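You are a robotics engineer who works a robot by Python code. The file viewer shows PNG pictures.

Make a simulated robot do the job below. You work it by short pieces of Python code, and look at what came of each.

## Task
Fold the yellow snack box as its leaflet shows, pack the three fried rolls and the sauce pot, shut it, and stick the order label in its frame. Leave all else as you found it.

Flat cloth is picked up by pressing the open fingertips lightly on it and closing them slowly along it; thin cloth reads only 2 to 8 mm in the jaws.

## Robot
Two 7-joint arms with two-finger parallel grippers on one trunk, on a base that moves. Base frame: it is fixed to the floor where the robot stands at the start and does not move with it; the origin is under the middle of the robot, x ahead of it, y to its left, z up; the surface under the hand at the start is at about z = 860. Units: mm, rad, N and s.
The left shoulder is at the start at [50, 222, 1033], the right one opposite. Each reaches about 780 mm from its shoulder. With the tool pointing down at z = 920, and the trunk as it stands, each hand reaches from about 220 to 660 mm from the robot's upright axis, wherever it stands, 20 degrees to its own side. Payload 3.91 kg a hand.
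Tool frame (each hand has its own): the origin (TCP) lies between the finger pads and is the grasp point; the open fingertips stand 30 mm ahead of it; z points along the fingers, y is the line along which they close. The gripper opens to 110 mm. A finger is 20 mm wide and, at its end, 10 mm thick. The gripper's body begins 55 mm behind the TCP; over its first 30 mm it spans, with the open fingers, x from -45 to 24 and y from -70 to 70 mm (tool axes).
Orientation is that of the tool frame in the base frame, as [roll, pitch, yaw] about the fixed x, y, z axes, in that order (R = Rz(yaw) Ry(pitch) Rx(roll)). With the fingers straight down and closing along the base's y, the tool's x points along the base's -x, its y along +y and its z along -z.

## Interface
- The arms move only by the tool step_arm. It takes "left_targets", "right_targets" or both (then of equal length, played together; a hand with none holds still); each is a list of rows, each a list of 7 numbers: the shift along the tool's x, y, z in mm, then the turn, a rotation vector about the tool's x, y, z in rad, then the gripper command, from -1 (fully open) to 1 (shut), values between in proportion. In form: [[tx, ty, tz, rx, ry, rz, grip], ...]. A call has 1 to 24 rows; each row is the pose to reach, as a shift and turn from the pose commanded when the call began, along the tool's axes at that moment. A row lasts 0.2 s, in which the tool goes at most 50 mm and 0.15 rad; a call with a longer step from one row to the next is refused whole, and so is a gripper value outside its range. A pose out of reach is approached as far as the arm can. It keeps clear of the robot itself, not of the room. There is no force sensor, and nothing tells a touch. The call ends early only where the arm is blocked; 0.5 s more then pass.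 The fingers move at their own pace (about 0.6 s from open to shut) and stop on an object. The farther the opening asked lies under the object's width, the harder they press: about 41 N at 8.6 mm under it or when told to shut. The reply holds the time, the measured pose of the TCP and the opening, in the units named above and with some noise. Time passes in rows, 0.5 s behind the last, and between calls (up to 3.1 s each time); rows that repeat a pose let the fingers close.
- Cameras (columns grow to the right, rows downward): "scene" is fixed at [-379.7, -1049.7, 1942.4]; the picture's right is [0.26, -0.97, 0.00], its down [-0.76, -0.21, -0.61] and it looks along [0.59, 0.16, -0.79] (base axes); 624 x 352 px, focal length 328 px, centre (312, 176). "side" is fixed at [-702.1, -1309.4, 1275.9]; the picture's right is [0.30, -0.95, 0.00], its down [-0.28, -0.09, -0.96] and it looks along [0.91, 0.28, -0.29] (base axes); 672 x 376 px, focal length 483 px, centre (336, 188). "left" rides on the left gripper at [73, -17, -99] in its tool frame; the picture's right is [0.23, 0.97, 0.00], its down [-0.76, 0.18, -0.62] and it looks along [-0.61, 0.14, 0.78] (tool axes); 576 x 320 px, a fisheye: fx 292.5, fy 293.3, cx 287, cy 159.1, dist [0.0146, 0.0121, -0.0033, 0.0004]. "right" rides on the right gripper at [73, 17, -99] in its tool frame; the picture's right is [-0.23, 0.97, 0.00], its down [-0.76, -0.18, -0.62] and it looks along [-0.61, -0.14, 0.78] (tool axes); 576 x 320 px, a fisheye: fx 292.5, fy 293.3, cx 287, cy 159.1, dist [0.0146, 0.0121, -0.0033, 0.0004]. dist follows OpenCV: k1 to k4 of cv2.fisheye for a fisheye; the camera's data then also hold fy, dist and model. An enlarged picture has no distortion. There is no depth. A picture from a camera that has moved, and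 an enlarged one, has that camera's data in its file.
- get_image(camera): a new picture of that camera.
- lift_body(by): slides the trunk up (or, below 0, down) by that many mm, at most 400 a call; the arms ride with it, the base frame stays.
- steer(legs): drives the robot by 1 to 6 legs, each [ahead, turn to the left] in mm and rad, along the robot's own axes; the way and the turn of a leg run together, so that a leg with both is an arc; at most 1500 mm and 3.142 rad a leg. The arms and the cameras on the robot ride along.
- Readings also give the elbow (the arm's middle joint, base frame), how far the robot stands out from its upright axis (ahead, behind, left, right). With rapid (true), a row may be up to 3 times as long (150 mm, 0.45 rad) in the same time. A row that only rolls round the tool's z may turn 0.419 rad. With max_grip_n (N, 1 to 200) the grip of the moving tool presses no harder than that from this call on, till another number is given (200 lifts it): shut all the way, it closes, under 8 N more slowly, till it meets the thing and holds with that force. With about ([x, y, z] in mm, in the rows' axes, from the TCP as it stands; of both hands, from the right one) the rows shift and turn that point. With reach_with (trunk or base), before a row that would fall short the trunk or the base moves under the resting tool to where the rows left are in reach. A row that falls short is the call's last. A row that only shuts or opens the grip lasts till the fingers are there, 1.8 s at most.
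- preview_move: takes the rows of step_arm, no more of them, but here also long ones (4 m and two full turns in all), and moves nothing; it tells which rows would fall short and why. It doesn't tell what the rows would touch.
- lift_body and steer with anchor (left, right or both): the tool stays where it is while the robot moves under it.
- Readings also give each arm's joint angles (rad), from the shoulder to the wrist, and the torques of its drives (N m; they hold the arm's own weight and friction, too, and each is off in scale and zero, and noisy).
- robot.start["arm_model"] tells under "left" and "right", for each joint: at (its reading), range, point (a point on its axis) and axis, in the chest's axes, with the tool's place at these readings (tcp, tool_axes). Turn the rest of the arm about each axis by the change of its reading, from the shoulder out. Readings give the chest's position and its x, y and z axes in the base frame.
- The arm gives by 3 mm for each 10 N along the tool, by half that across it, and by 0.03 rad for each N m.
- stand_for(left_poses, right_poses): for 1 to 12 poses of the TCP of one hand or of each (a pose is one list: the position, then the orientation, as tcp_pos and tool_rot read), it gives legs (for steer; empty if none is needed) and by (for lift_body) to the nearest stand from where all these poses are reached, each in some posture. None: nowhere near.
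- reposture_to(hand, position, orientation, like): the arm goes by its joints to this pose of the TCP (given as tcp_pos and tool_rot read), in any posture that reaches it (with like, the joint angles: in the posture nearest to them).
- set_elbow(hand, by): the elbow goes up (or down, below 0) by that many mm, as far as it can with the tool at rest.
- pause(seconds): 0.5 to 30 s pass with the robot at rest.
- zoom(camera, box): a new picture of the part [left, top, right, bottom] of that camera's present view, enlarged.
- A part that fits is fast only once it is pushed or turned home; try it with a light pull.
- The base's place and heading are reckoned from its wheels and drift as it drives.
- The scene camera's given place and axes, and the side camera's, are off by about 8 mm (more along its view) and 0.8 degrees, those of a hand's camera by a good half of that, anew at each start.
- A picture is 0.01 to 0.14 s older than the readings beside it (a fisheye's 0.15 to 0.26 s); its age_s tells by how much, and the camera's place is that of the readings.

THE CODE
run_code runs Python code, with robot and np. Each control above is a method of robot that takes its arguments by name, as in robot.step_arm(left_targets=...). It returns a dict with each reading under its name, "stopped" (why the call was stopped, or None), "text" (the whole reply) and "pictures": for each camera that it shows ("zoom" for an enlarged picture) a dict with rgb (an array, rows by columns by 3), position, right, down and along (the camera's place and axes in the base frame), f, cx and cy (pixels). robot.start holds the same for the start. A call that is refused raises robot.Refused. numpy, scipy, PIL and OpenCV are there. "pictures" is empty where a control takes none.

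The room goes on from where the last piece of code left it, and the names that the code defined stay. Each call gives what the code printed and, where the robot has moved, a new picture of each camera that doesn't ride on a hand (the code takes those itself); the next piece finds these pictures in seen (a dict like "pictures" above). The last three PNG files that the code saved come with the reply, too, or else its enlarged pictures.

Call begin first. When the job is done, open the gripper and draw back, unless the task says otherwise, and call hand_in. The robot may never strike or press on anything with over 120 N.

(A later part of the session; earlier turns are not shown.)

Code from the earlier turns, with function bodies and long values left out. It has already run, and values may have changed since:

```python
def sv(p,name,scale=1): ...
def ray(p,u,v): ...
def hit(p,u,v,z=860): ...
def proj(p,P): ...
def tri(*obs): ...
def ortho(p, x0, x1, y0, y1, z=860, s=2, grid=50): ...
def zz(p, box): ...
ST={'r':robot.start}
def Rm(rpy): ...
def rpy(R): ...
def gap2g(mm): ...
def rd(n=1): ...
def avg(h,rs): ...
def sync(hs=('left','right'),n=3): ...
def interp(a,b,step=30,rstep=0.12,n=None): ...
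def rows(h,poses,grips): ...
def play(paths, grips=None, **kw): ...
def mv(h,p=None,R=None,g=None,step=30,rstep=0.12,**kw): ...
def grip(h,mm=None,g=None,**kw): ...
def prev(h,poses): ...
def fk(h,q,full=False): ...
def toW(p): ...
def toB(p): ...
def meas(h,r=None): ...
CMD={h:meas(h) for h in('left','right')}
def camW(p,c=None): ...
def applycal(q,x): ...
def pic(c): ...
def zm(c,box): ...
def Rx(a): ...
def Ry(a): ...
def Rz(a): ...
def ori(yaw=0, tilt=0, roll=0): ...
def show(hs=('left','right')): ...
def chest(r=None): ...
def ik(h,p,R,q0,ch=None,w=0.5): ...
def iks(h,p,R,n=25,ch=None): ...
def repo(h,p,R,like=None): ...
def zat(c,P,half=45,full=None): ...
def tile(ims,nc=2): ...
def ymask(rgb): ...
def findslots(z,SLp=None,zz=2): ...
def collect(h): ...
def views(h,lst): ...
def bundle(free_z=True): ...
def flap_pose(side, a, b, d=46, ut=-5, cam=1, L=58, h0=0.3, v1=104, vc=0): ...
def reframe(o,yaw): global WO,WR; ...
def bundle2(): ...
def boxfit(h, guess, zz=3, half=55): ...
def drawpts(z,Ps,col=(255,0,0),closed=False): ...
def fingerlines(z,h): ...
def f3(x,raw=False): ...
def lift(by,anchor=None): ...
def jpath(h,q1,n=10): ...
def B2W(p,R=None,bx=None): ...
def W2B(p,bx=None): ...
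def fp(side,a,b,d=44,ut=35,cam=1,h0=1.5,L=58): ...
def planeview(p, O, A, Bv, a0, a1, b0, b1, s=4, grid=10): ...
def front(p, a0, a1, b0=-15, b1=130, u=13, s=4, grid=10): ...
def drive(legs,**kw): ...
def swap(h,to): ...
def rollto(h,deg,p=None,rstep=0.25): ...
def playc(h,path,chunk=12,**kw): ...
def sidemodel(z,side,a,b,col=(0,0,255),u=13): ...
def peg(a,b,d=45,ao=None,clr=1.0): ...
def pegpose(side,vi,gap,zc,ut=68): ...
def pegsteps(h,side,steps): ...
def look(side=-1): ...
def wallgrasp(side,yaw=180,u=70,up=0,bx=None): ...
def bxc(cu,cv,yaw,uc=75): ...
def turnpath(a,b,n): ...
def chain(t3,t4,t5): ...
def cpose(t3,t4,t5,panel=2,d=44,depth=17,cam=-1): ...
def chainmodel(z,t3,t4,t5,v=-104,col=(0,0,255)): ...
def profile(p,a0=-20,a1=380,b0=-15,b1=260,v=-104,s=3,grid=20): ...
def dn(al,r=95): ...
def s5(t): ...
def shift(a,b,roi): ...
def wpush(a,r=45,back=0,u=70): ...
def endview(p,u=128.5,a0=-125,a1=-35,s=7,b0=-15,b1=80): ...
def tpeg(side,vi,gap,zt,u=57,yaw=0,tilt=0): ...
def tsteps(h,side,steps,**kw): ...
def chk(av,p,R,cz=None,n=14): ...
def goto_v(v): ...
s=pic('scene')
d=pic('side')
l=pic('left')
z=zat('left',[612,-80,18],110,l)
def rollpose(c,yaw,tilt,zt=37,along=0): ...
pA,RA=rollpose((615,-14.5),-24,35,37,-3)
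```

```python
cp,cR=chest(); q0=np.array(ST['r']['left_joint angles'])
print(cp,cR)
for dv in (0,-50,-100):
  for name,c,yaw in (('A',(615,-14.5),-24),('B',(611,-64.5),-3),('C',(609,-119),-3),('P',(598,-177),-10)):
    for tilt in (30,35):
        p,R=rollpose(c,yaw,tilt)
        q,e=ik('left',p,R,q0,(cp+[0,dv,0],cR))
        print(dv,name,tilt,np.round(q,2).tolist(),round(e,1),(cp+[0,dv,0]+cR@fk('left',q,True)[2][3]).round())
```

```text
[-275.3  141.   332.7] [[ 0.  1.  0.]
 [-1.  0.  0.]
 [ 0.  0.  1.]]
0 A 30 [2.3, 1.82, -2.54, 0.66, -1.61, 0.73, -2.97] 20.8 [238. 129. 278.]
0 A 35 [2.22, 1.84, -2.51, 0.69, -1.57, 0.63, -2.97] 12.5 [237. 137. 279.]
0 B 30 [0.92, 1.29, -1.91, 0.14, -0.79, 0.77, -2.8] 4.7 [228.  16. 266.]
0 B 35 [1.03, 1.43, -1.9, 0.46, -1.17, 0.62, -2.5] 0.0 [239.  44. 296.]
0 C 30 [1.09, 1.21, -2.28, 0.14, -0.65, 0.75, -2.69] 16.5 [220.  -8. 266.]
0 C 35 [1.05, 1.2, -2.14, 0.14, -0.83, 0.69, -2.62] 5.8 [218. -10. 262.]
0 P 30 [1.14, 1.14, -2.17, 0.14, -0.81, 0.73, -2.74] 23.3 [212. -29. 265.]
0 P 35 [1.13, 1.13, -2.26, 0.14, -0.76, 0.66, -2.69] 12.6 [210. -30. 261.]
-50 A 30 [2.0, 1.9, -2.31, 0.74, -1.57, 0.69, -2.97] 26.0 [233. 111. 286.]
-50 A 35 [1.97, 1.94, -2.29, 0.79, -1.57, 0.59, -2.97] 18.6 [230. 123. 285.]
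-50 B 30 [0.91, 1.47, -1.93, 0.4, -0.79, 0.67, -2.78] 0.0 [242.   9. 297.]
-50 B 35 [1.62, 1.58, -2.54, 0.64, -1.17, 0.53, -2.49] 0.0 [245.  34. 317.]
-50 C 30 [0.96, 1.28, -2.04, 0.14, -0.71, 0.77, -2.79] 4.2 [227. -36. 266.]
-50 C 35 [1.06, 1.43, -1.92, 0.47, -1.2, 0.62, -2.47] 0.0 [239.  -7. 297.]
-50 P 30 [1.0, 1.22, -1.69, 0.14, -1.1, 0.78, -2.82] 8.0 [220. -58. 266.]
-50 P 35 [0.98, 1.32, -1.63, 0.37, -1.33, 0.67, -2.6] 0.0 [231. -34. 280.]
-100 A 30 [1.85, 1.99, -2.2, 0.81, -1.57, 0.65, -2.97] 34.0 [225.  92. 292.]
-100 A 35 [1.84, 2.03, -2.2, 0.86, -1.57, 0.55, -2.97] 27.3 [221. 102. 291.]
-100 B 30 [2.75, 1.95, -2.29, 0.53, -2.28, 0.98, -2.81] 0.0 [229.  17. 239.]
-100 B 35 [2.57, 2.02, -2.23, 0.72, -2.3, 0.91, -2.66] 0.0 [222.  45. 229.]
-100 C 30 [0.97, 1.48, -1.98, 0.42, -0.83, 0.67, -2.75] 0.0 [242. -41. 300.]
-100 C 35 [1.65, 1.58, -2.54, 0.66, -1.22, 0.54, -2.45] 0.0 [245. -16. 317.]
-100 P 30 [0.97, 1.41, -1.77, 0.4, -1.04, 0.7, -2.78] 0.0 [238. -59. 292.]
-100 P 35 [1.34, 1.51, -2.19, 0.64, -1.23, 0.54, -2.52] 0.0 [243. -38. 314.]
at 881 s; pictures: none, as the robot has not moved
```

```python
for dv in (50,100,150,200):
  for name,c,yaw in (('A',(615,-14.5),-24),):
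    for tilt in (35,38):
        p,R=rollpose(c,yaw,tilt,along=-3)
        q,e=ik('left',p,R,q0,(cp+[0,dv,0],cR))
        print(dv,name,tilt,np.round(q,2).tolist(),round(e,1),(cp+[0,dv,0]+cR@fk('left',q,True)[2][3]).round())
# placing
for sv_ in (400,450,500,550):
  for bv in (-59,20,62):
    p,R=rollpose((0,0),0,35); p,R=B2W(p+[68,bv,0],R)
    ch=(np.array([cp[0],sv_,cp[2]]),cR)
    q,e=ik('left',p,R,q0,ch)
    print(sv_,bv,p.round(),np.round(q,2).tolist(),round(e,1),(ch[0]+cR@fk('left',q,True)[2][3]).round())
```

```text
50 A 35 [1.69, 1.59, -2.54, 0.67, -0.99, 0.45, -2.97] 13.6 [245. 136. 317.]
50 A 38 [1.68, 1.61, -2.54, 0.7, -0.99, 0.39, -2.97] 8.6 [245. 140. 316.]
100 A 35 [0.34, 1.35, -0.58, 0.43, -1.57, 0.66, -2.97] 10.1 [236. 152. 268.]
100 A 38 [0.26, 1.36, -0.5, 0.45, -1.56, 0.61, -2.97] 4.0 [236. 157. 267.]
150 A 35 [0.79, 1.25, -1.0, 0.27, -1.57, 0.66, -2.97] 18.4 [225. 158. 264.]
150 A 38 [0.76, 1.25, -0.98, 0.28, -1.57, 0.61, -2.97] 11.9 [225. 159. 261.]
200 A 35 [0.97, 1.15, -1.17, 0.16, -1.57, 0.63, -2.97] 33.0 [211. 173. 261.]
200 A 38 [0.96, 1.14, -1.16, 0.15, -1.57, 0.59, -2.97] 26.6 [210. 173. 258.]
400 -59 [58. 65. 37.] [1.77, 1.64, -2.41, 2.39, -2.71, 0.83, -1.93] 0.0 [245. 356. 317.]
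400 20 [137.  64.  37.] [2.03, 1.96, -2.47, 2.22, -2.32, 0.76, -2.58] 0.0 [227. 435. 275.]
400 62 [179.  64.  37.] [2.06, 2.02, -2.41, 2.11, -2.13, 0.75, -2.85] 0.0 [220. 449. 264.]
450 -59 [58. 65. 37.] [1.62, 1.47, -2.2, 2.25, -2.6, 0.81, -1.91] 0.0 [242. 354. 323.]
450 20 [137.  64.  37.] [1.84, 1.66, -2.34, 2.09, -2.33, 0.65, -2.35] 0.0 [245. 411. 316.]
450 62 [179.  64.  37.] [1.91, 1.73, -2.36, 1.98, -2.13, 0.61, -2.63] 0.0 [243. 430. 308.]
500 -59 [58. 65. 37.] [1.56, 1.33, -2.08, 2.08, -2.48, 0.78, -1.96] 0.0 [232. 364. 322.]
500 20 [137.  64.  37.] [1.69, 1.48, -2.19, 1.94, -2.25, 0.61, -2.31] 0.0 [242. 406. 326.]
500 62 [179.  64.  37.] [1.73, 1.53, -2.22, 1.83, -2.06, 0.54, -2.56] 0.0 [244. 421. 326.]
550 -59 [58. 65. 37.] [1.52, 1.2, -1.99, 1.9, -2.35, 0.75, -2.04] 0.0 [219. 378. 318.]
550 20 [137.  64.  37.] [1.59, 1.32, -2.07, 1.76, -2.13, 0.59, -2.37] 0.0 [232. 412. 325.]
550 62 [179.  64.  37.] [1.61, 1.36, -2.09, 1.66, -1.94, 0.53, -2.61] 0.0 [235. 423. 326.]
at 881 s; pictures: none, as the robot has not moved
```

```python
pB,RB=rollpose((611,-65),-3,35,37,-5)
print(pB); print(prev('left',[(pB+[-10,0,55],RB),(pB,RB)])[:500])
mv('left',pB+[-10,0,55],RB,g=gap2g(41)); rd(); show(('left',))
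l=pic('left'); z=zat('left',[611,-65,25],90,l)
pts=[pB+RB@np.array([x,y,30]) for x in(-10,10) for y in(-30.5,-20.5,20.5,30.5)]
sv(l['rgb'],'a.png',2)
sv(ortho(z,540,700,-160,30,18,4,20),'b.png',1)
```

```text
[592.7 -64.   37. ]
every row is in reach
left p [582.2 -64.1  93. ] err [-0.5 -0.   1. ] rot err [-0.1 -0.1 -0. ] gap 40.8 q [2.39, 1.76, -2.46, 0.82, -2.06, 0.96, -2.32] elb [243.1 110.6 290.3]
t 883.2 chest [-275.2  140.9  333.4] head -90.5 out [372.0, 293.0, 883.0, 471.0] stopped None
at 883 s; pictures: scene, side, a.png, b.png
```

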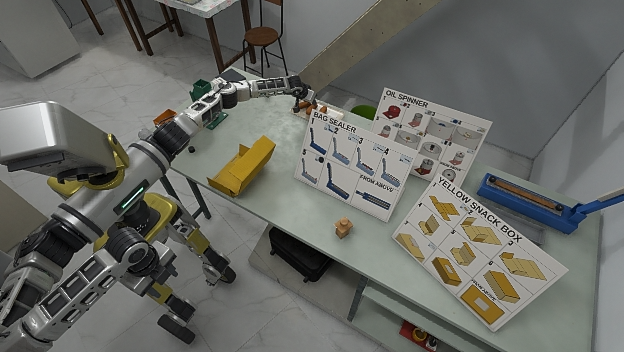

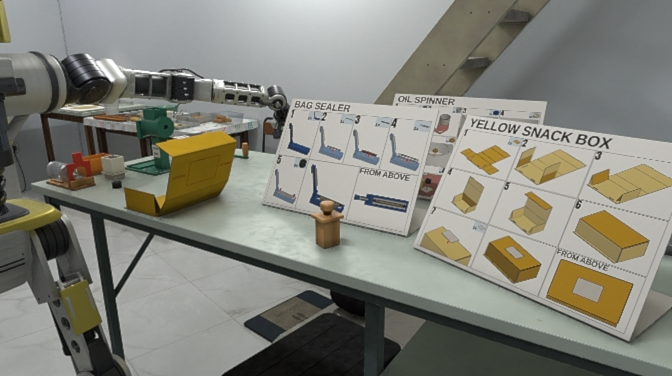

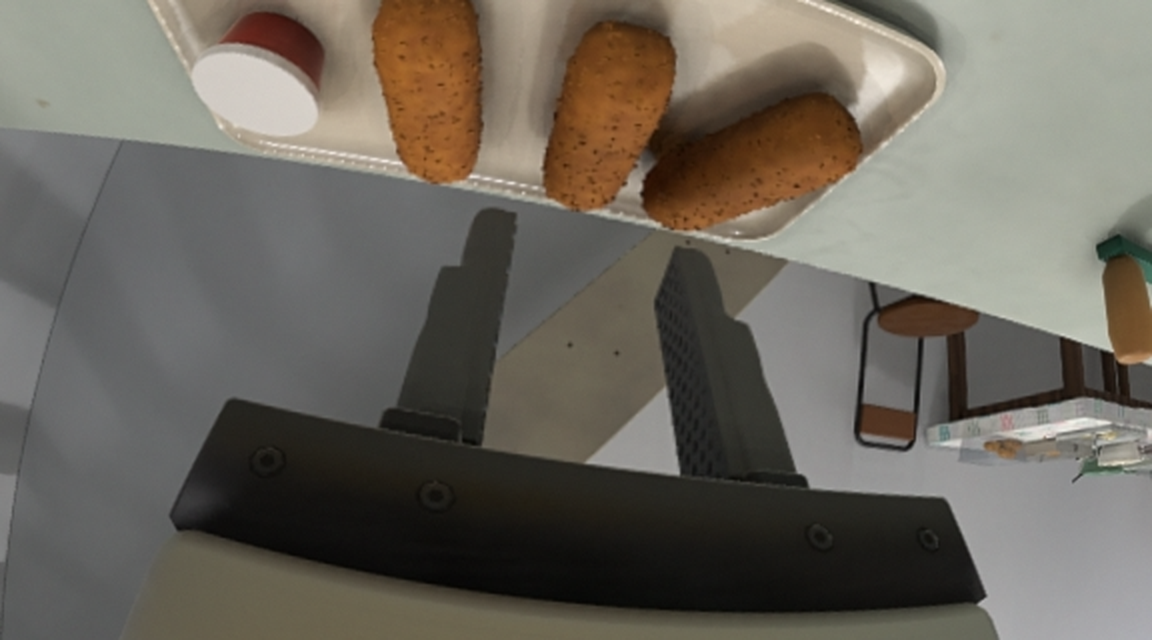

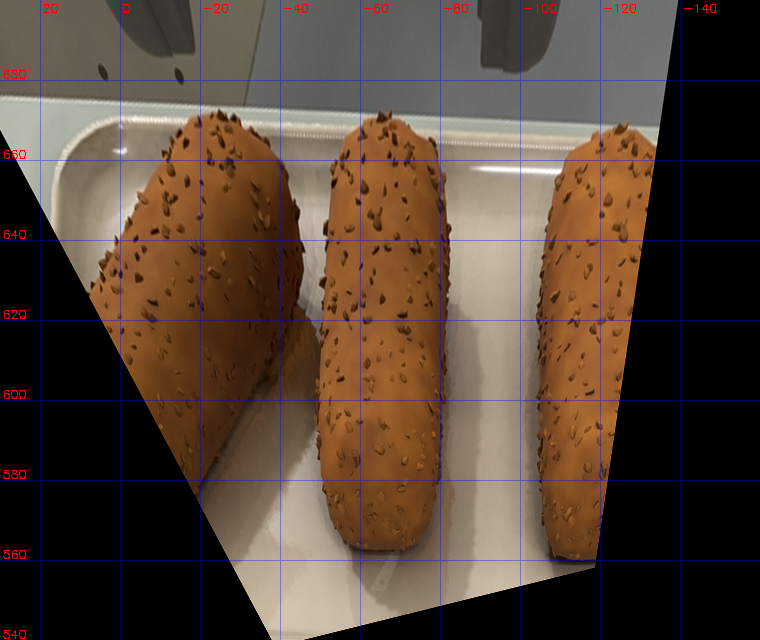

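```python
pB,RB=rollpose((611,-65.7),-2.5,35,37,-5)
mv('left',pB+[-8,0,25],RB,step=15); mv('left',pB,RB,step=8); rd(); show(('left',))
a=pic('left')
grip('left',g=1,max_grip_n=6); rd(2); show(('left',))
b=pic('left')
sv(tile([a['rgb'],b['rgb']],1),'a.png',2)
```

```text
left p [591.9 -65.4  37.4] err [-0.8 -0.5  0.4] rot err [-0.1 -0.1  0. ] gap 40.8 q [1.5, 1.43, -2.56, 0.56, -1.02, 0.55, -2.44] elb [242.4  42.3 311.9]
t 886.7 chest [-275.3  141.   333.4] head -90.5 out [372.0, 293.0, 893.0, 471.0] stopped None
left p [593.8 -65.1  36.6] err [ 1.1 -0.2 -0.4] rot err [-0.1 -0.1  0. ] gap 29.1 q [1.5, 1.43, -2.56, 0.56, -1.02, 0.55, -2.44] elb [242.4  42.3 311.9]
t 888.8 chest [-275.3  141.   333.4] head -90.5 out [372.0, 293.0, 893.0, 471.0] stopped None
at 889 s; pictures: scene, side, a.png
```

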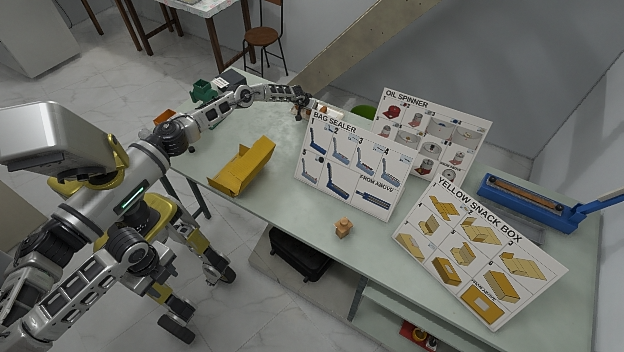

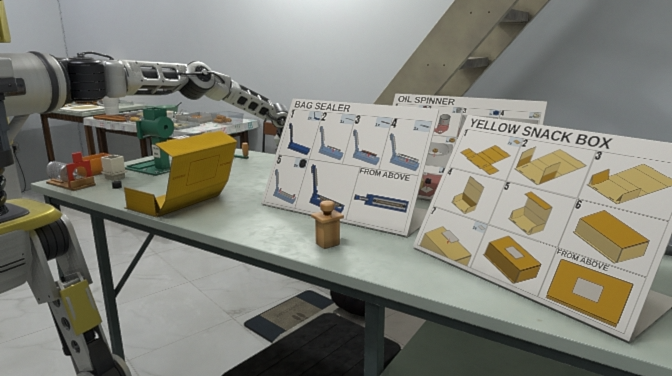

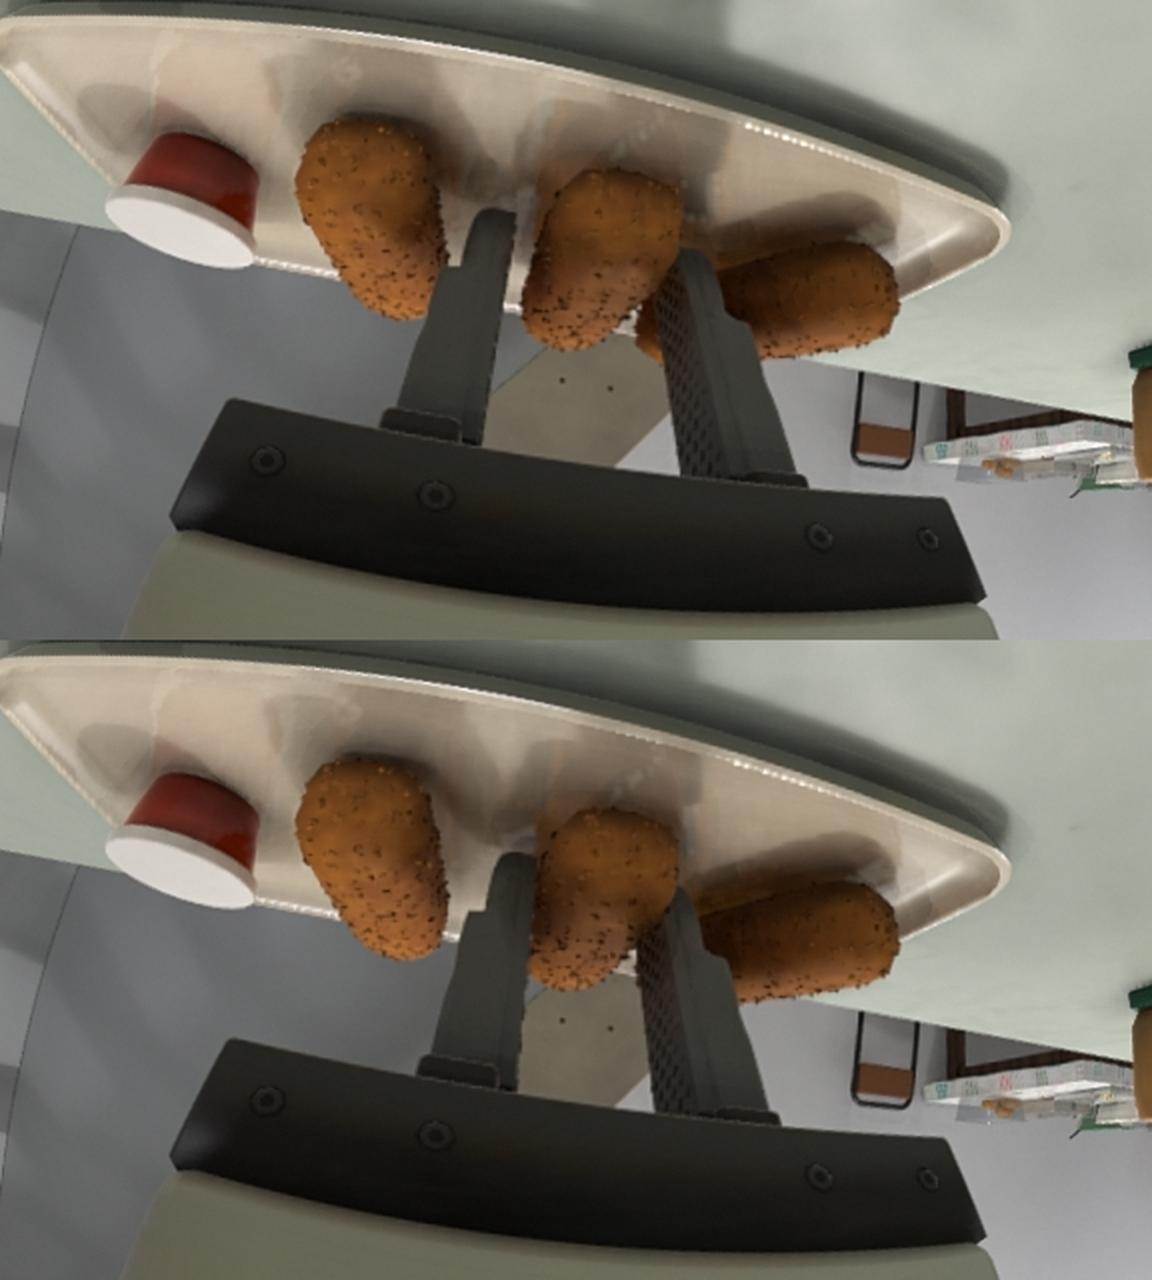

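```python
mv('left',pB+[-3,0,25],RB,step=8); mv('left',pB+[-12,0,70],RB,step=15); show(('left',))
a=pic('left')
CAR=(np.array([510,0,190.]),ori(-3,35))
print(prev('left',[CAR])[:300])
mv('left',*CAR,step=25); show(('left',))
lift(45,anchor='left'); show(('left',))
b=pic('left')
sv(tile([a['rgb'],b['rgb']],1),'a.png',1.5)
```

```text
left p [581.1 -65.3 105.1] err [ 0.4 -0.4 -1.9] rot err [-0.1 -0.1  0. ] gap 29.1 q [1.99, 1.71, -2.17, 0.85, -1.95, 0.94, -2.28] elb [244.1 113.7 313.2]
t 891.2 chest [-275.1  140.9  333.4] head -90.5 out [372.0, 293.0, 881.0, 471.0] stopped None
every row is in reach
left p [510.3   1.2 189.2] err [ 0.3  1.2 -0.8] rot err [-0.2 -0.2 -0. ] gap 29.1 q [1.86, 2.11, -1.62, 1.47, -2.21, 1.35, -2.26] elb [211.7 222.7 295.2]
t 893.0 chest [-274.   139.9  334.5] head -90.5 out [372.0, 293.0, 811.0, 471.0] stopped None
left p [510.1   1.5 188.8] err [ 0.1  1.5 -1.2] rot err [-0.1 -0.2  0.1] gap 29.1 q [1.87, 2.12, -1.76, 1.46, -2.22, 1.24, -2.2] elb [211.7 225.5 331.5]
t 894.2 chest [-274.9  140.7  377.4] head -90.5 out [372.0, 293.0, 811.0, 470.0] stopped None
at 894 s; pictures: scene, side, a.png
```

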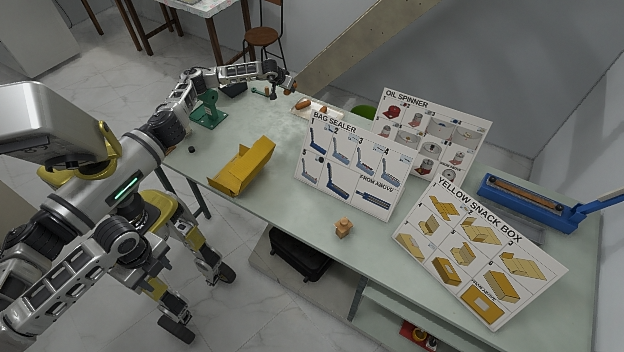

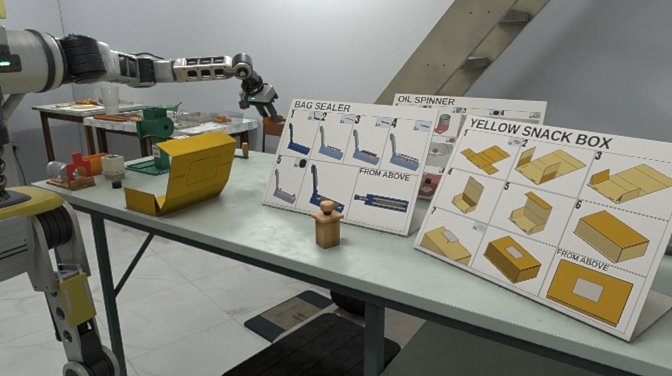

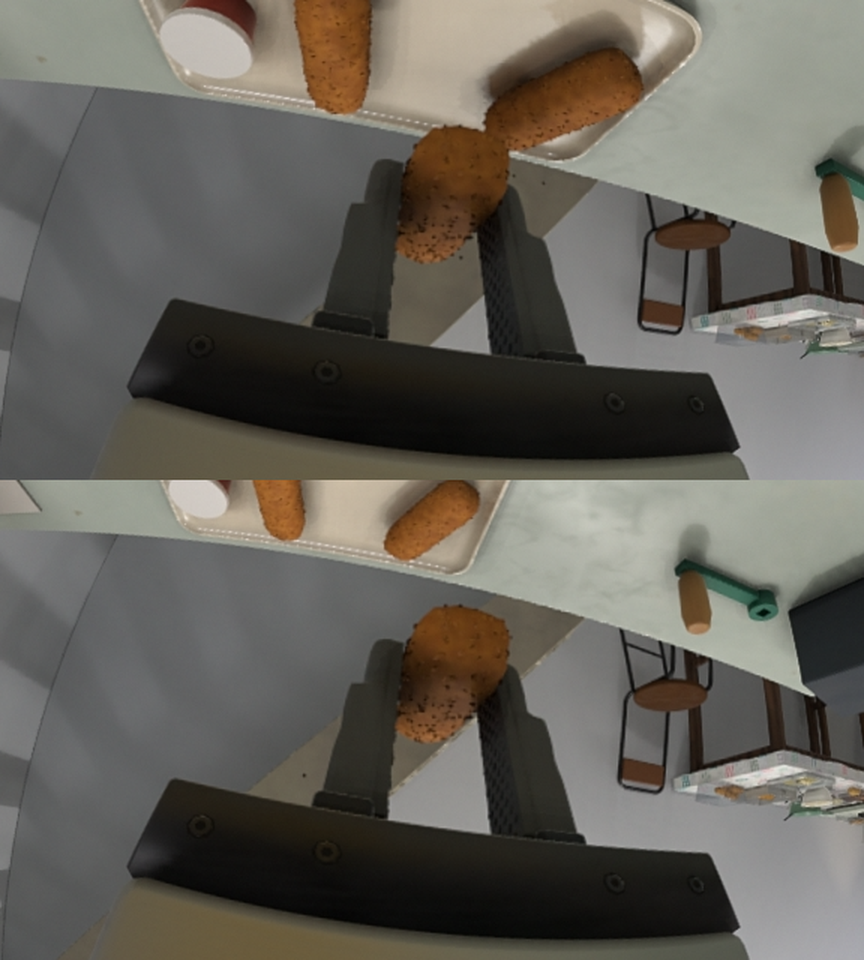

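```python
goto_v(300); show(('left',))
CAR2=(np.array([380,90,220.]),ori(-25,35))
t=prev('left',[CAR2]); print(t[:300])
if 'short' not in t:
    mv('left',*CAR2,step=25); show(('left',))
```

```text
left p [510.3  -5.2 189. ] err [0. 0. 0.] rot err [0. 0. 0.] gap 29.1 q [1.8, 1.63, -1.9, 1.13, -2.1, 1.19, -1.99] elb [245.4 244.9 369.5]
t 898.3 chest [-274.9  295.8  375.2] head -90.6 out [372.0, 293.0, 811.0, 470.0] stopped None
every row is in reach
left p [378.9  90.3 219. ] err [-1.1  0.3 -1. ] rot err [-0.  -0.1 -0. ] gap 29.1 q [1.8, 2.23, -1.66, 2.0, -2.14, 1.33, -2.22] elb [194.6 408.1 337.9]
t 900.2 chest [-274.8  295.5  375.2] head -90.6 out [372.0, 293.0, 687.0, 470.0] stopped None
at 900 s; pictures: scene, side
```

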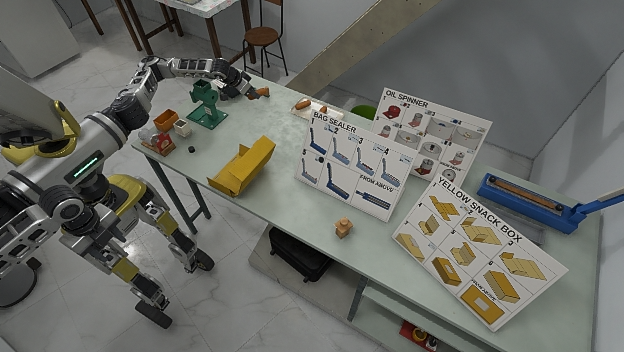

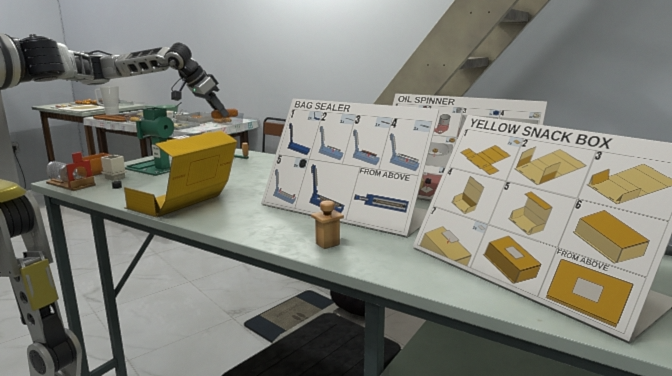

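```python
goto_v(490); show(('left',))
OB=(np.array([110,100,190.]),ori(-92,25))
MID=(np.array([230,110,230.]),ori(-65,30))
t=prev('left',[MID,OB]); print(t[:300])
if 'short' not in t:
    mv('left',*MID,step=25); mv('left',*OB,step=25); rd(); show(('left',))
    l=pic('left'); sv(l['rgb'],'a.png',2)
    b=boxfit('left',[116,102,-93])
```

```text
left p [376.4  88.2 220.4] err [0. 0. 0.] rot err [0. 0. 0.] gap 29.1 q [1.77, 1.58, -1.78, 1.53, -2.13, 1.29, -1.98] elb [242.4 419.8 378.4]
t 904.7 chest [-278.   487.5  379.9] head -90.8 out [446.0, 293.0, 686.0, 471.0] stopped None
every row is in reach
left p [112.8 100.  188. ] err [ 2.8 -0.  -2. ] rot err [ 0.  -0.1 -0. ] gap 29.1 q [1.66, 1.64, -1.72, 2.17, -1.83, 1.15, -2.59] elb [240.6 437.7 372.4]
t 908.7 chest [-277.3  487.1  376.8] head -90.8 out [410.0, 293.0, 581.0, 470.0] stopped None
few slots {2: (2, np.float64(239.44796213155144), np.float64(93.86326890659939), 169.6821940258064, 73.05872002391914, 33.63691329956055, 4.8249993324279785)}
at 909 s; pictures: scene, side, a.png
```

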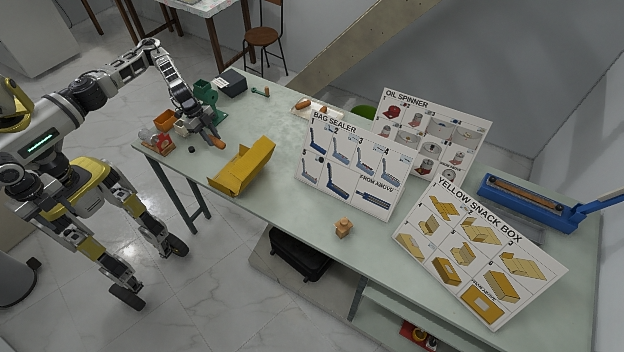

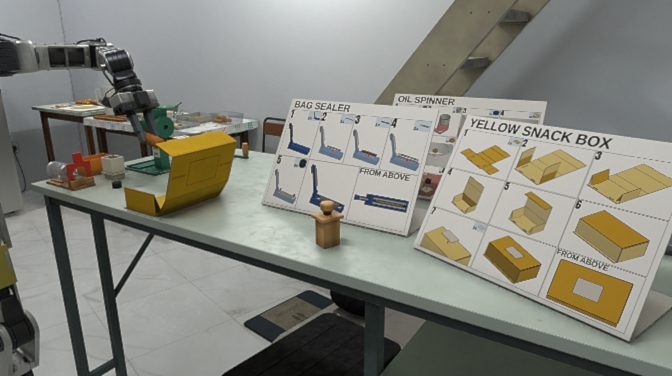

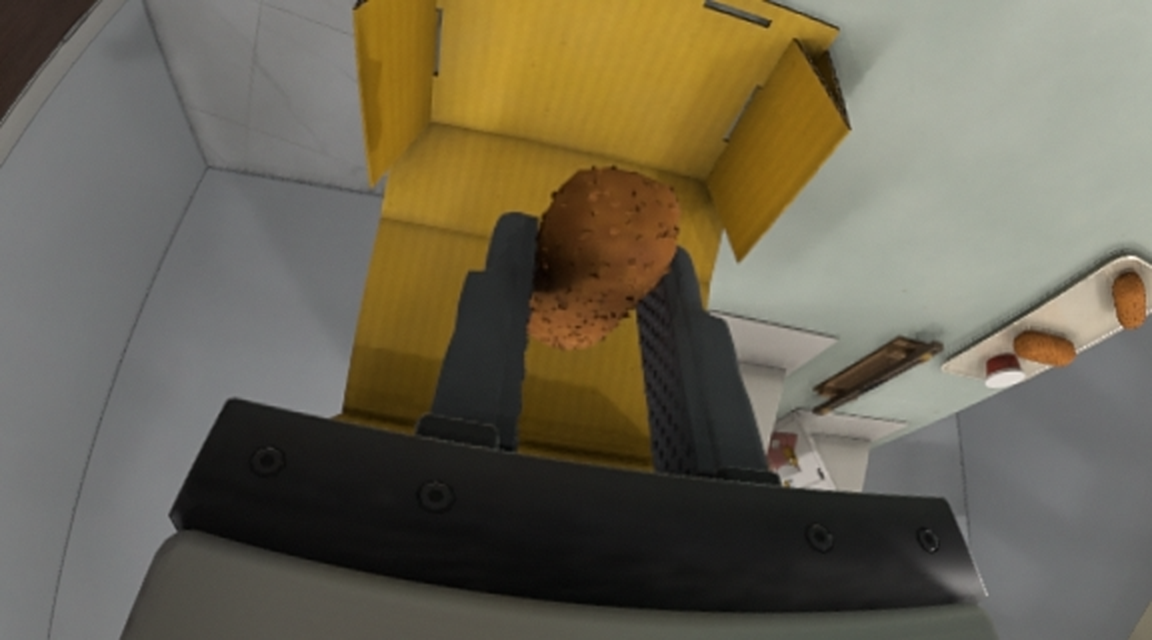

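```python
OB=(np.array([110,140,175.]),ori(-92,25))
mv('left',*OB,step=25); rd(); show(('left',))
l=pic('left'); sv(l['rgb'],'a.png',2)
b=boxfit('left',[115,86,-93])
sv(ortho(l,-10,240,-80,120,3,3,20),'b.png',1)
```

```text
left p [110.8 139.8 174. ] err [ 0.8 -0.2 -1. ] rot err [ 0.1 -0.1 -0. ] gap 29.1 q [1.63, 1.77, -1.73, 2.29, -1.87, 1.12, -2.59] elb [241.9 478.7 369.6]
t 910.1 chest [-277.8  487.7  373.8] head -90.8 out [372.0, 293.0, 580.0, 470.0] stopped None
box [115.45, 86.81, -92.58] slots [2, 3] res [-0.5  0.   0.5 -0. ]
at 910 s; pictures: scene, side, a.png, b.png
```

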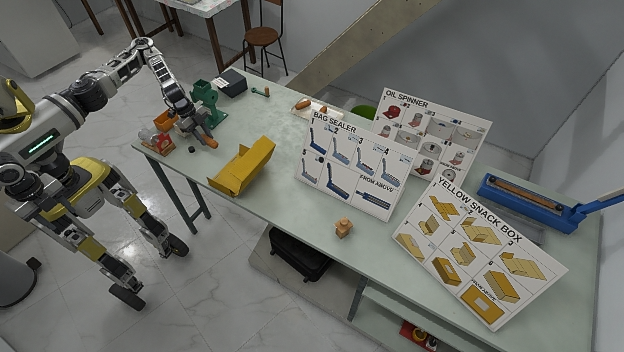

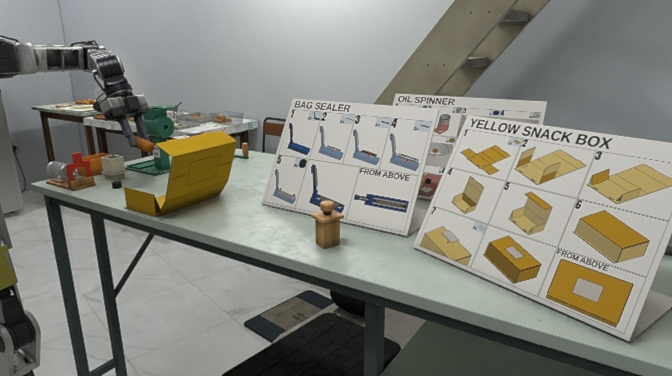

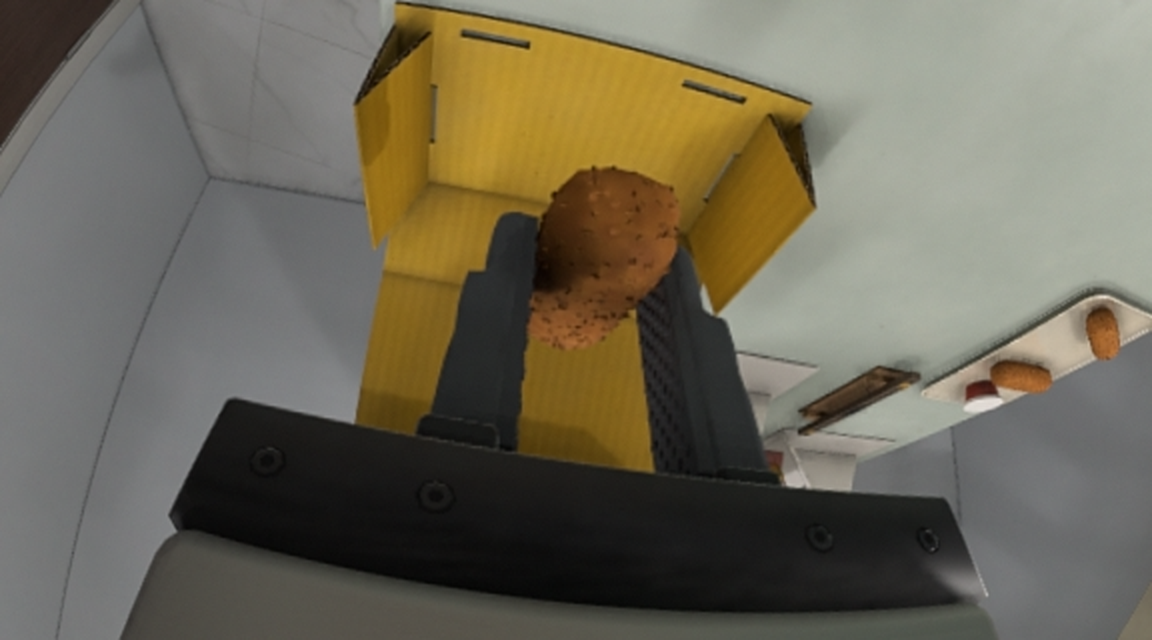

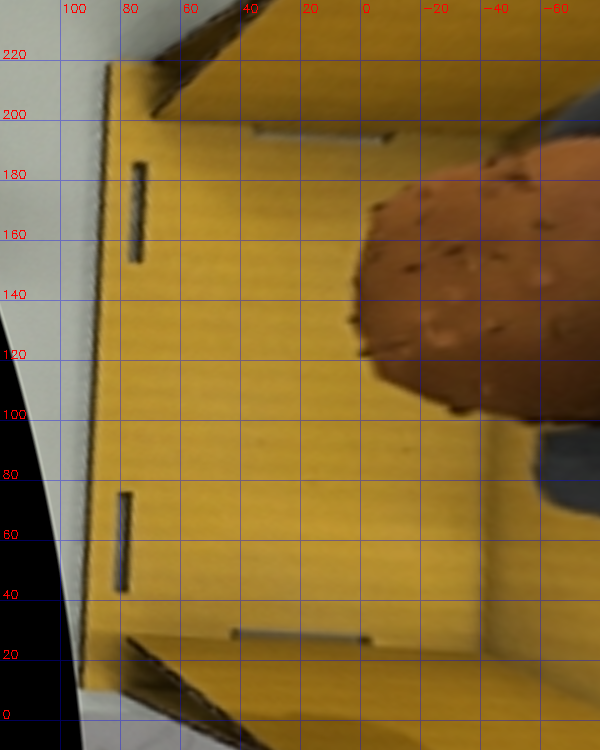

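```python
BX=np.array(b)
def bp(u,v,z,yaw=0,tilt=35): return B2W([u,v,z],ori(yaw,tilt))
t=prev('left',[bp(20,-56,130),bp(50,-56,70),bp(56,-56,38)]); print(t[:300])
if 'short' not in t:
    mv('left',*bp(20,-54,130),step=25); mv('left',*bp(52,-55,68),step=15); rd(); show(('left',))
    print(W2B(meas('left')[0]))
    l=pic('left'); sv(l['rgb'],'a.png',2)
    sv(zat('scene',B2W([60,-30,40]),40)['rgb'],'b.png')
```

```text
every row is in reach
left p [59.5 38.7 67.8] err [ 1.3  1.4 -0.2] rot err [-0. -0.  0.] gap 29.1 q [1.36, 1.31, -1.87, 2.0, -2.44, 0.74, -2.07] elb [227.4 349.5 346.8]
t 913.1 chest [-277.8  487.7  373.8] head -90.8 out [477.0, 293.0, 570.0, 470.0] stopped None
[ 50.6 -53.7  67.8]
at 913 s; pictures: scene, side, a.png, b.png
```

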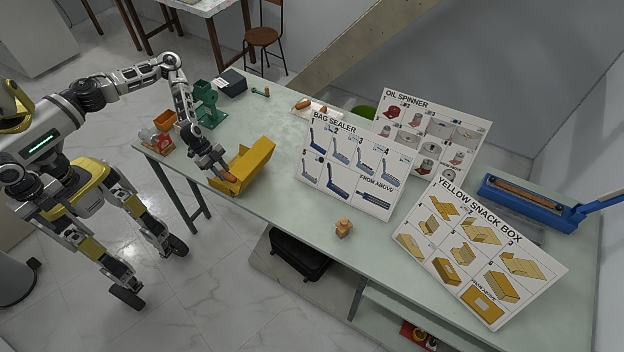

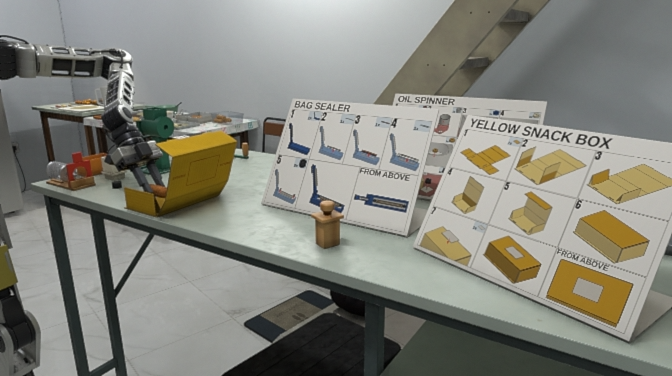

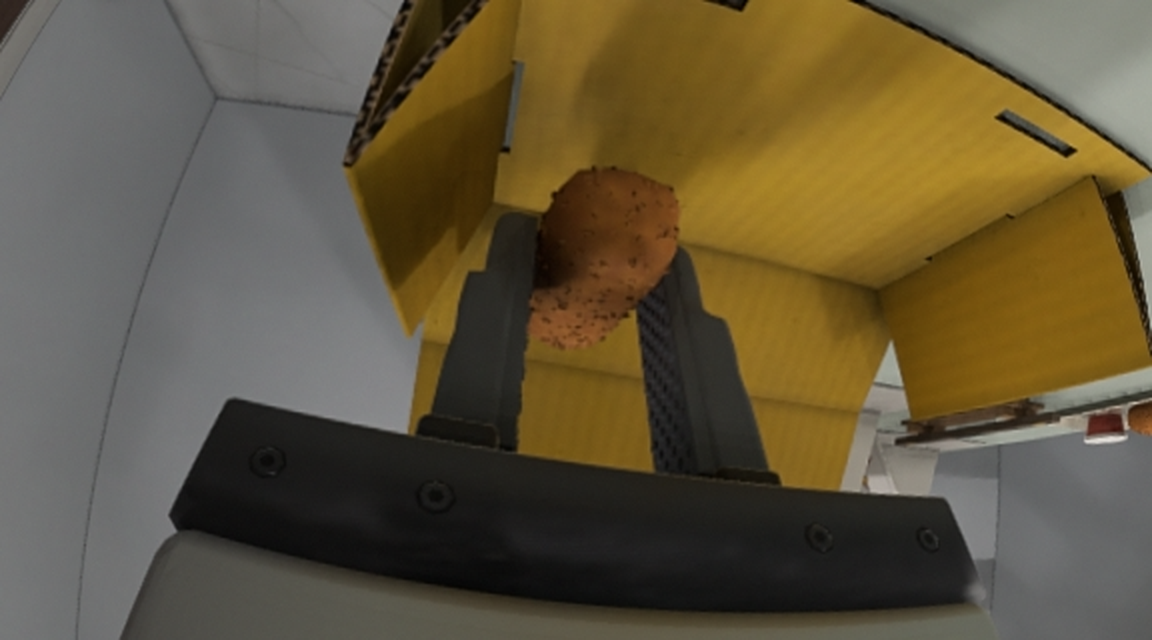

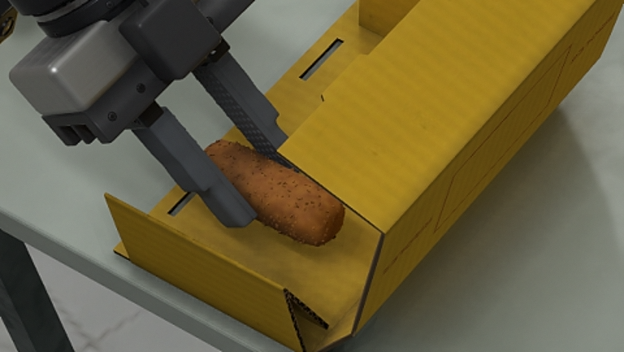

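```python
mv('left',*bp(56,-57,46),step=8); mv('left',*bp(56,-57,37.5),step=4); rd(); show(('left',)); print(W2B(meas('left')[0]))
a=pic('left')
grip('left',35); rd(2); show(('left',))
mv('left',*bp(50,-57,62),step=8); mv('left',*bp(30,-55,110),step=20); rd()
c=pic('left')
mv('left',*OB,step=25); rd()
l=pic('left'); sv(tile([a['rgb'],c['rgb'],l['rgb']],1),'a.png',1.4)
b=boxfit('left',BX)
```

```text
left p [55.8 33.4 35.6] err [-0.1 -0.  -1.9] rot err [-0.1  0.   0.1] gap 29.1 q [1.34, 1.25, -1.94, 1.94, -2.54, 0.69, -1.97] elb [222.8 333.4 340.8]
t 915.5 chest [-277.7  486.1  371.9] head -90.8 out [481.0, 293.0, 565.0, 470.0] stopped None
[ 56.  -57.1  35.6]
left p [55.8 33.4 35.6] err [-0.1 -0.  -1.9] rot err [-0.  -0.   0.1] gap 35.3 q [1.34, 1.25, -1.94, 1.94, -2.54, 0.69, -1.97] elb [222.8 333.4 340.8]
t 917.0 chest [-277.7  486.1  371.9] head -90.8 out [481.0, 293.0, 565.0, 470.0] stopped None
box [114.74, 88.8, -92.4] slots [2, 3] res [-0.3  0.   0.3 -0. ]
at 922 s; pictures: scene, side, a.png
```

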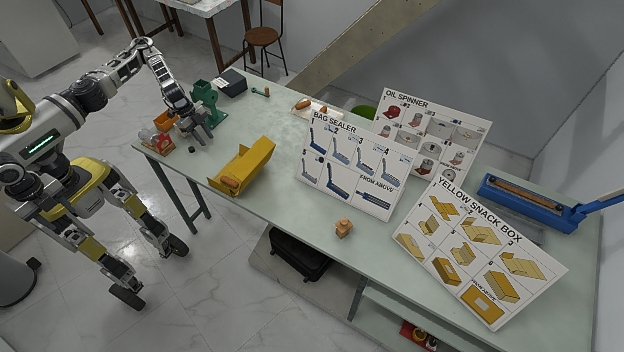

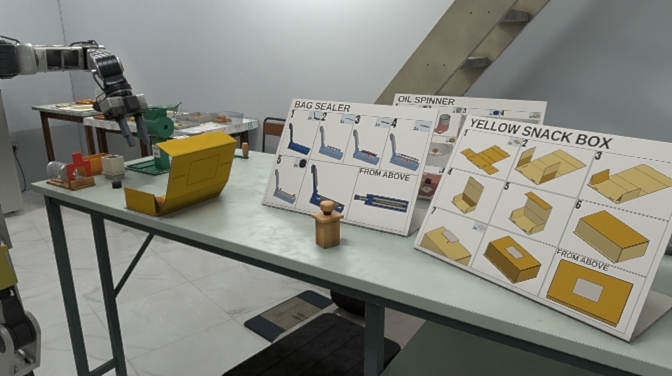

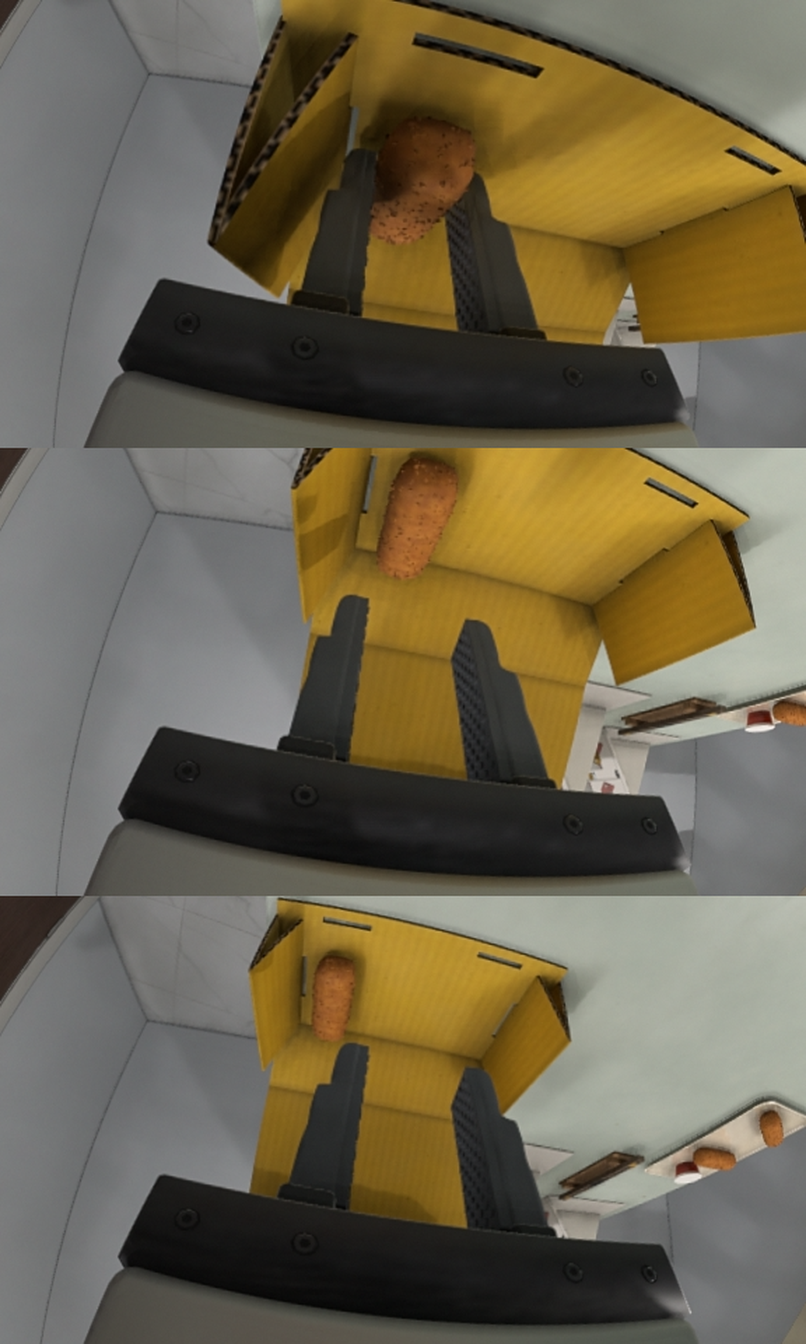

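```python
s=pic('scene'); d=pic('side')
print('TL',tri((s,313,111),(d,291,99)),'BL',tri((s,294,178),(d,262,203)),'TR',tri((s,419,150),(d,436,108)))
def go_tray(v=141):
    mv('left',*MID,step=30); mv('left',*CAR2,step=30)
    goto_v(300); mv('left',*CAR,step=30); goto_v(v); show(('left',))
def go_box():
    goto_v(300); mv('left',*CAR2,step=25); goto_v(490); mv('left',*MID,step=25); mv('left',*OB,step=25); rd(); show(('left',))
go_tray(160)
lift(333-chest()[0][2],anchor='left')
VW=(np.array([560,-30,150.]),ori(0,27))
t=prev('left',[VW]); print(t[:300])
if 'short' not in t:
    mv('left',*VW,g=gap2g(52)); rd(); show(('left',))
    l=pic('left'); z=zat('left',[612,-60,18],120,l)
    sv(l['rgb'],'a.png',2)
    sv(ortho(z,520,720,-230,50,18,3,20),'b.png',1)
```

```text
TL (array([ 341.3, -185.6,  271.4]), [3.7, 3.7]) BL (array([ 208.2, -178.3,   12.9]), [0.5, 0.5]) TR (array([ 351.6, -587.9,  273.7]), [1.0, 1.0])
left p [508.3   1.7 191.8] err [0. 0. 0.] rot err [0. 0. 0.] gap 35.3 q [1.53, 2.05, -1.6, 1.44, -2.06, 1.15, -2.1] elb [220.3 231.5 365.8]
t 934.3 chest [-278.2  161.9  361.1] head -90.7 out [371.0, 293.0, 812.0, 469.0] stopped None
every row is in reach
left p [561.1 -30.9 149.7] err [ 1.1 -0.9 -0.3] rot err [-0.  -0.2 -0.4] gap 52.1 q [1.53, 1.74, -1.61, 0.88, -1.84, 1.16, -2.36] elb [240.5 141.8 334.8]
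t 936.9 chest [-277.3  162.5  335.1] head -90.7 out [372.0, 293.0, 860.0, 469.0] stopped None
at 937 s; pictures: scene, side, a.png, b.png
```

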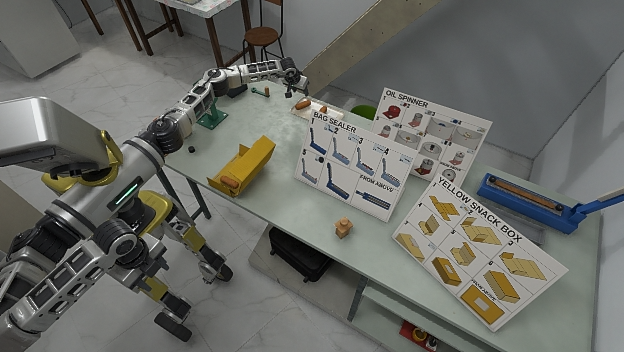

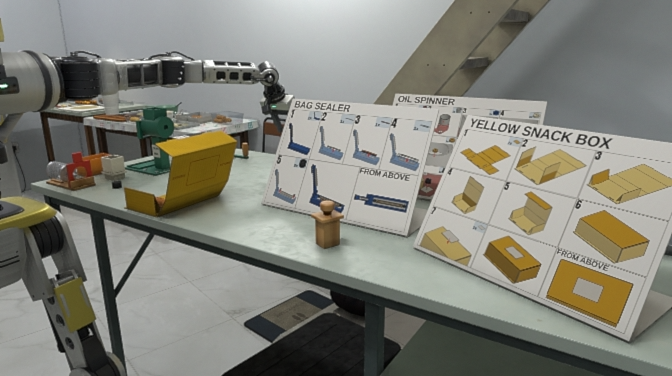

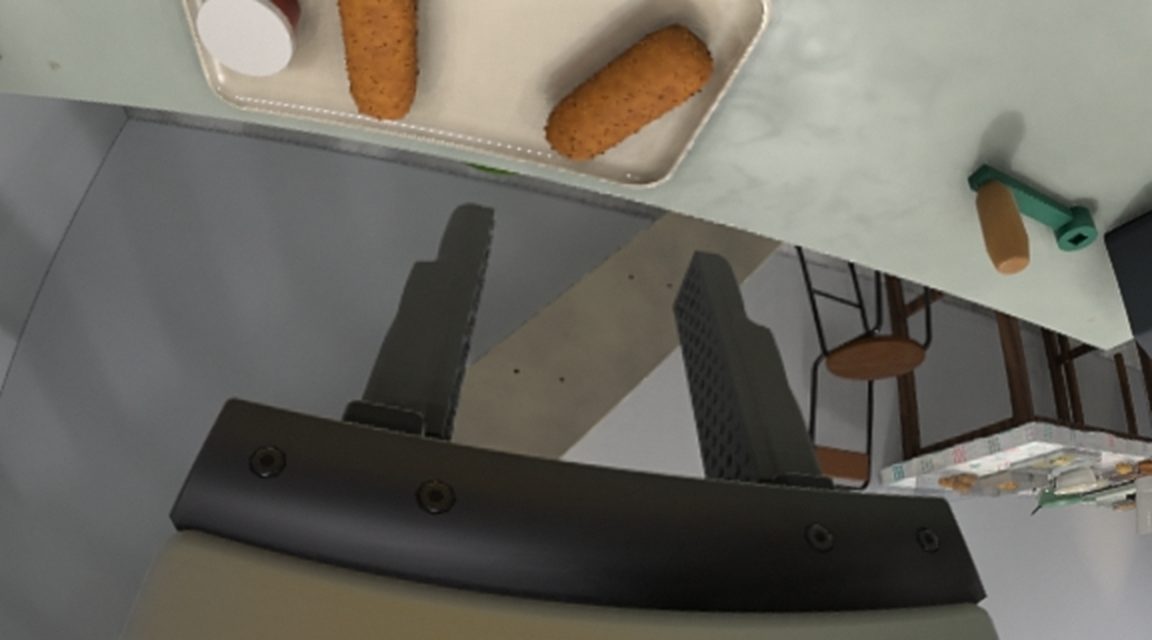

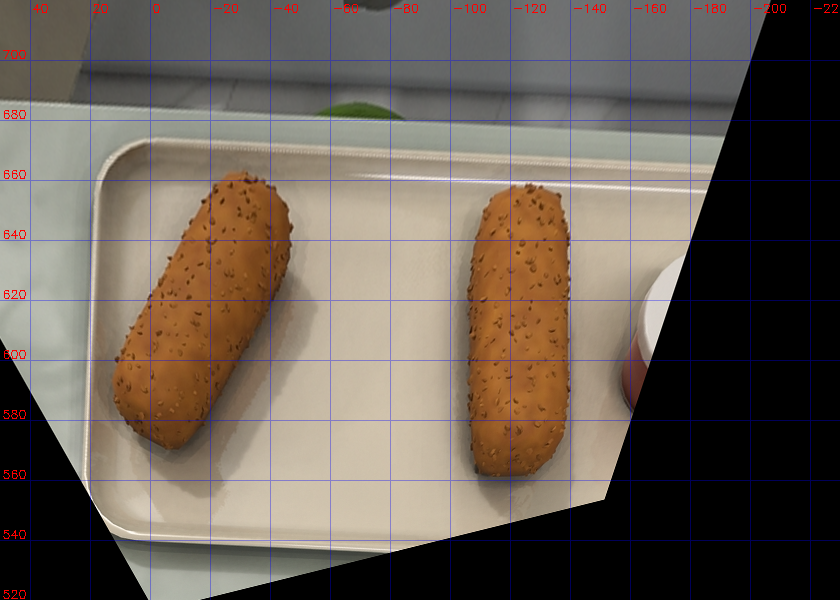

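```python
for yaw in (-24,-20,-17,-14,-10):
  for tilt in (35,37):
    p,R=rollpose((615,-18),yaw,tilt,37,-3)
    print(yaw,tilt,prev('left',interp(CMD['left'],(p+[-8,0,55],R))+interp((p+[-8,0,55],R),(p,R),15))[:160])
```

```text
-24 35 left hand would fall short: row 6, 7, 8 (row 6: joint 7 at its end (1 is at the shoulder); short by 12.0 mm and 0.0 rad; another posture of the arm reaches the 
-24 37 left hand would fall short: row 7, 8 (row 7: joint 7 at its end (1 is at the shoulder); short by 8.0 mm and 0.0 rad; another posture of the arm reaches the last
-20 35 left hand would fall short: row 8 (row 8: joint 3, 7 at its end (1 is at the shoulder); short by 15.0 mm and 0.0 rad; another posture of the arm reaches the las
-20 37 every row is in reach
-17 35 every row is in reach
-17 37 every row is in reach
-14 35 every row is in reach
-14 37 every row is in reach
-10 35 every row is in reach
-10 37 every row is in reach
at 937 s; pictures: scene, side
```

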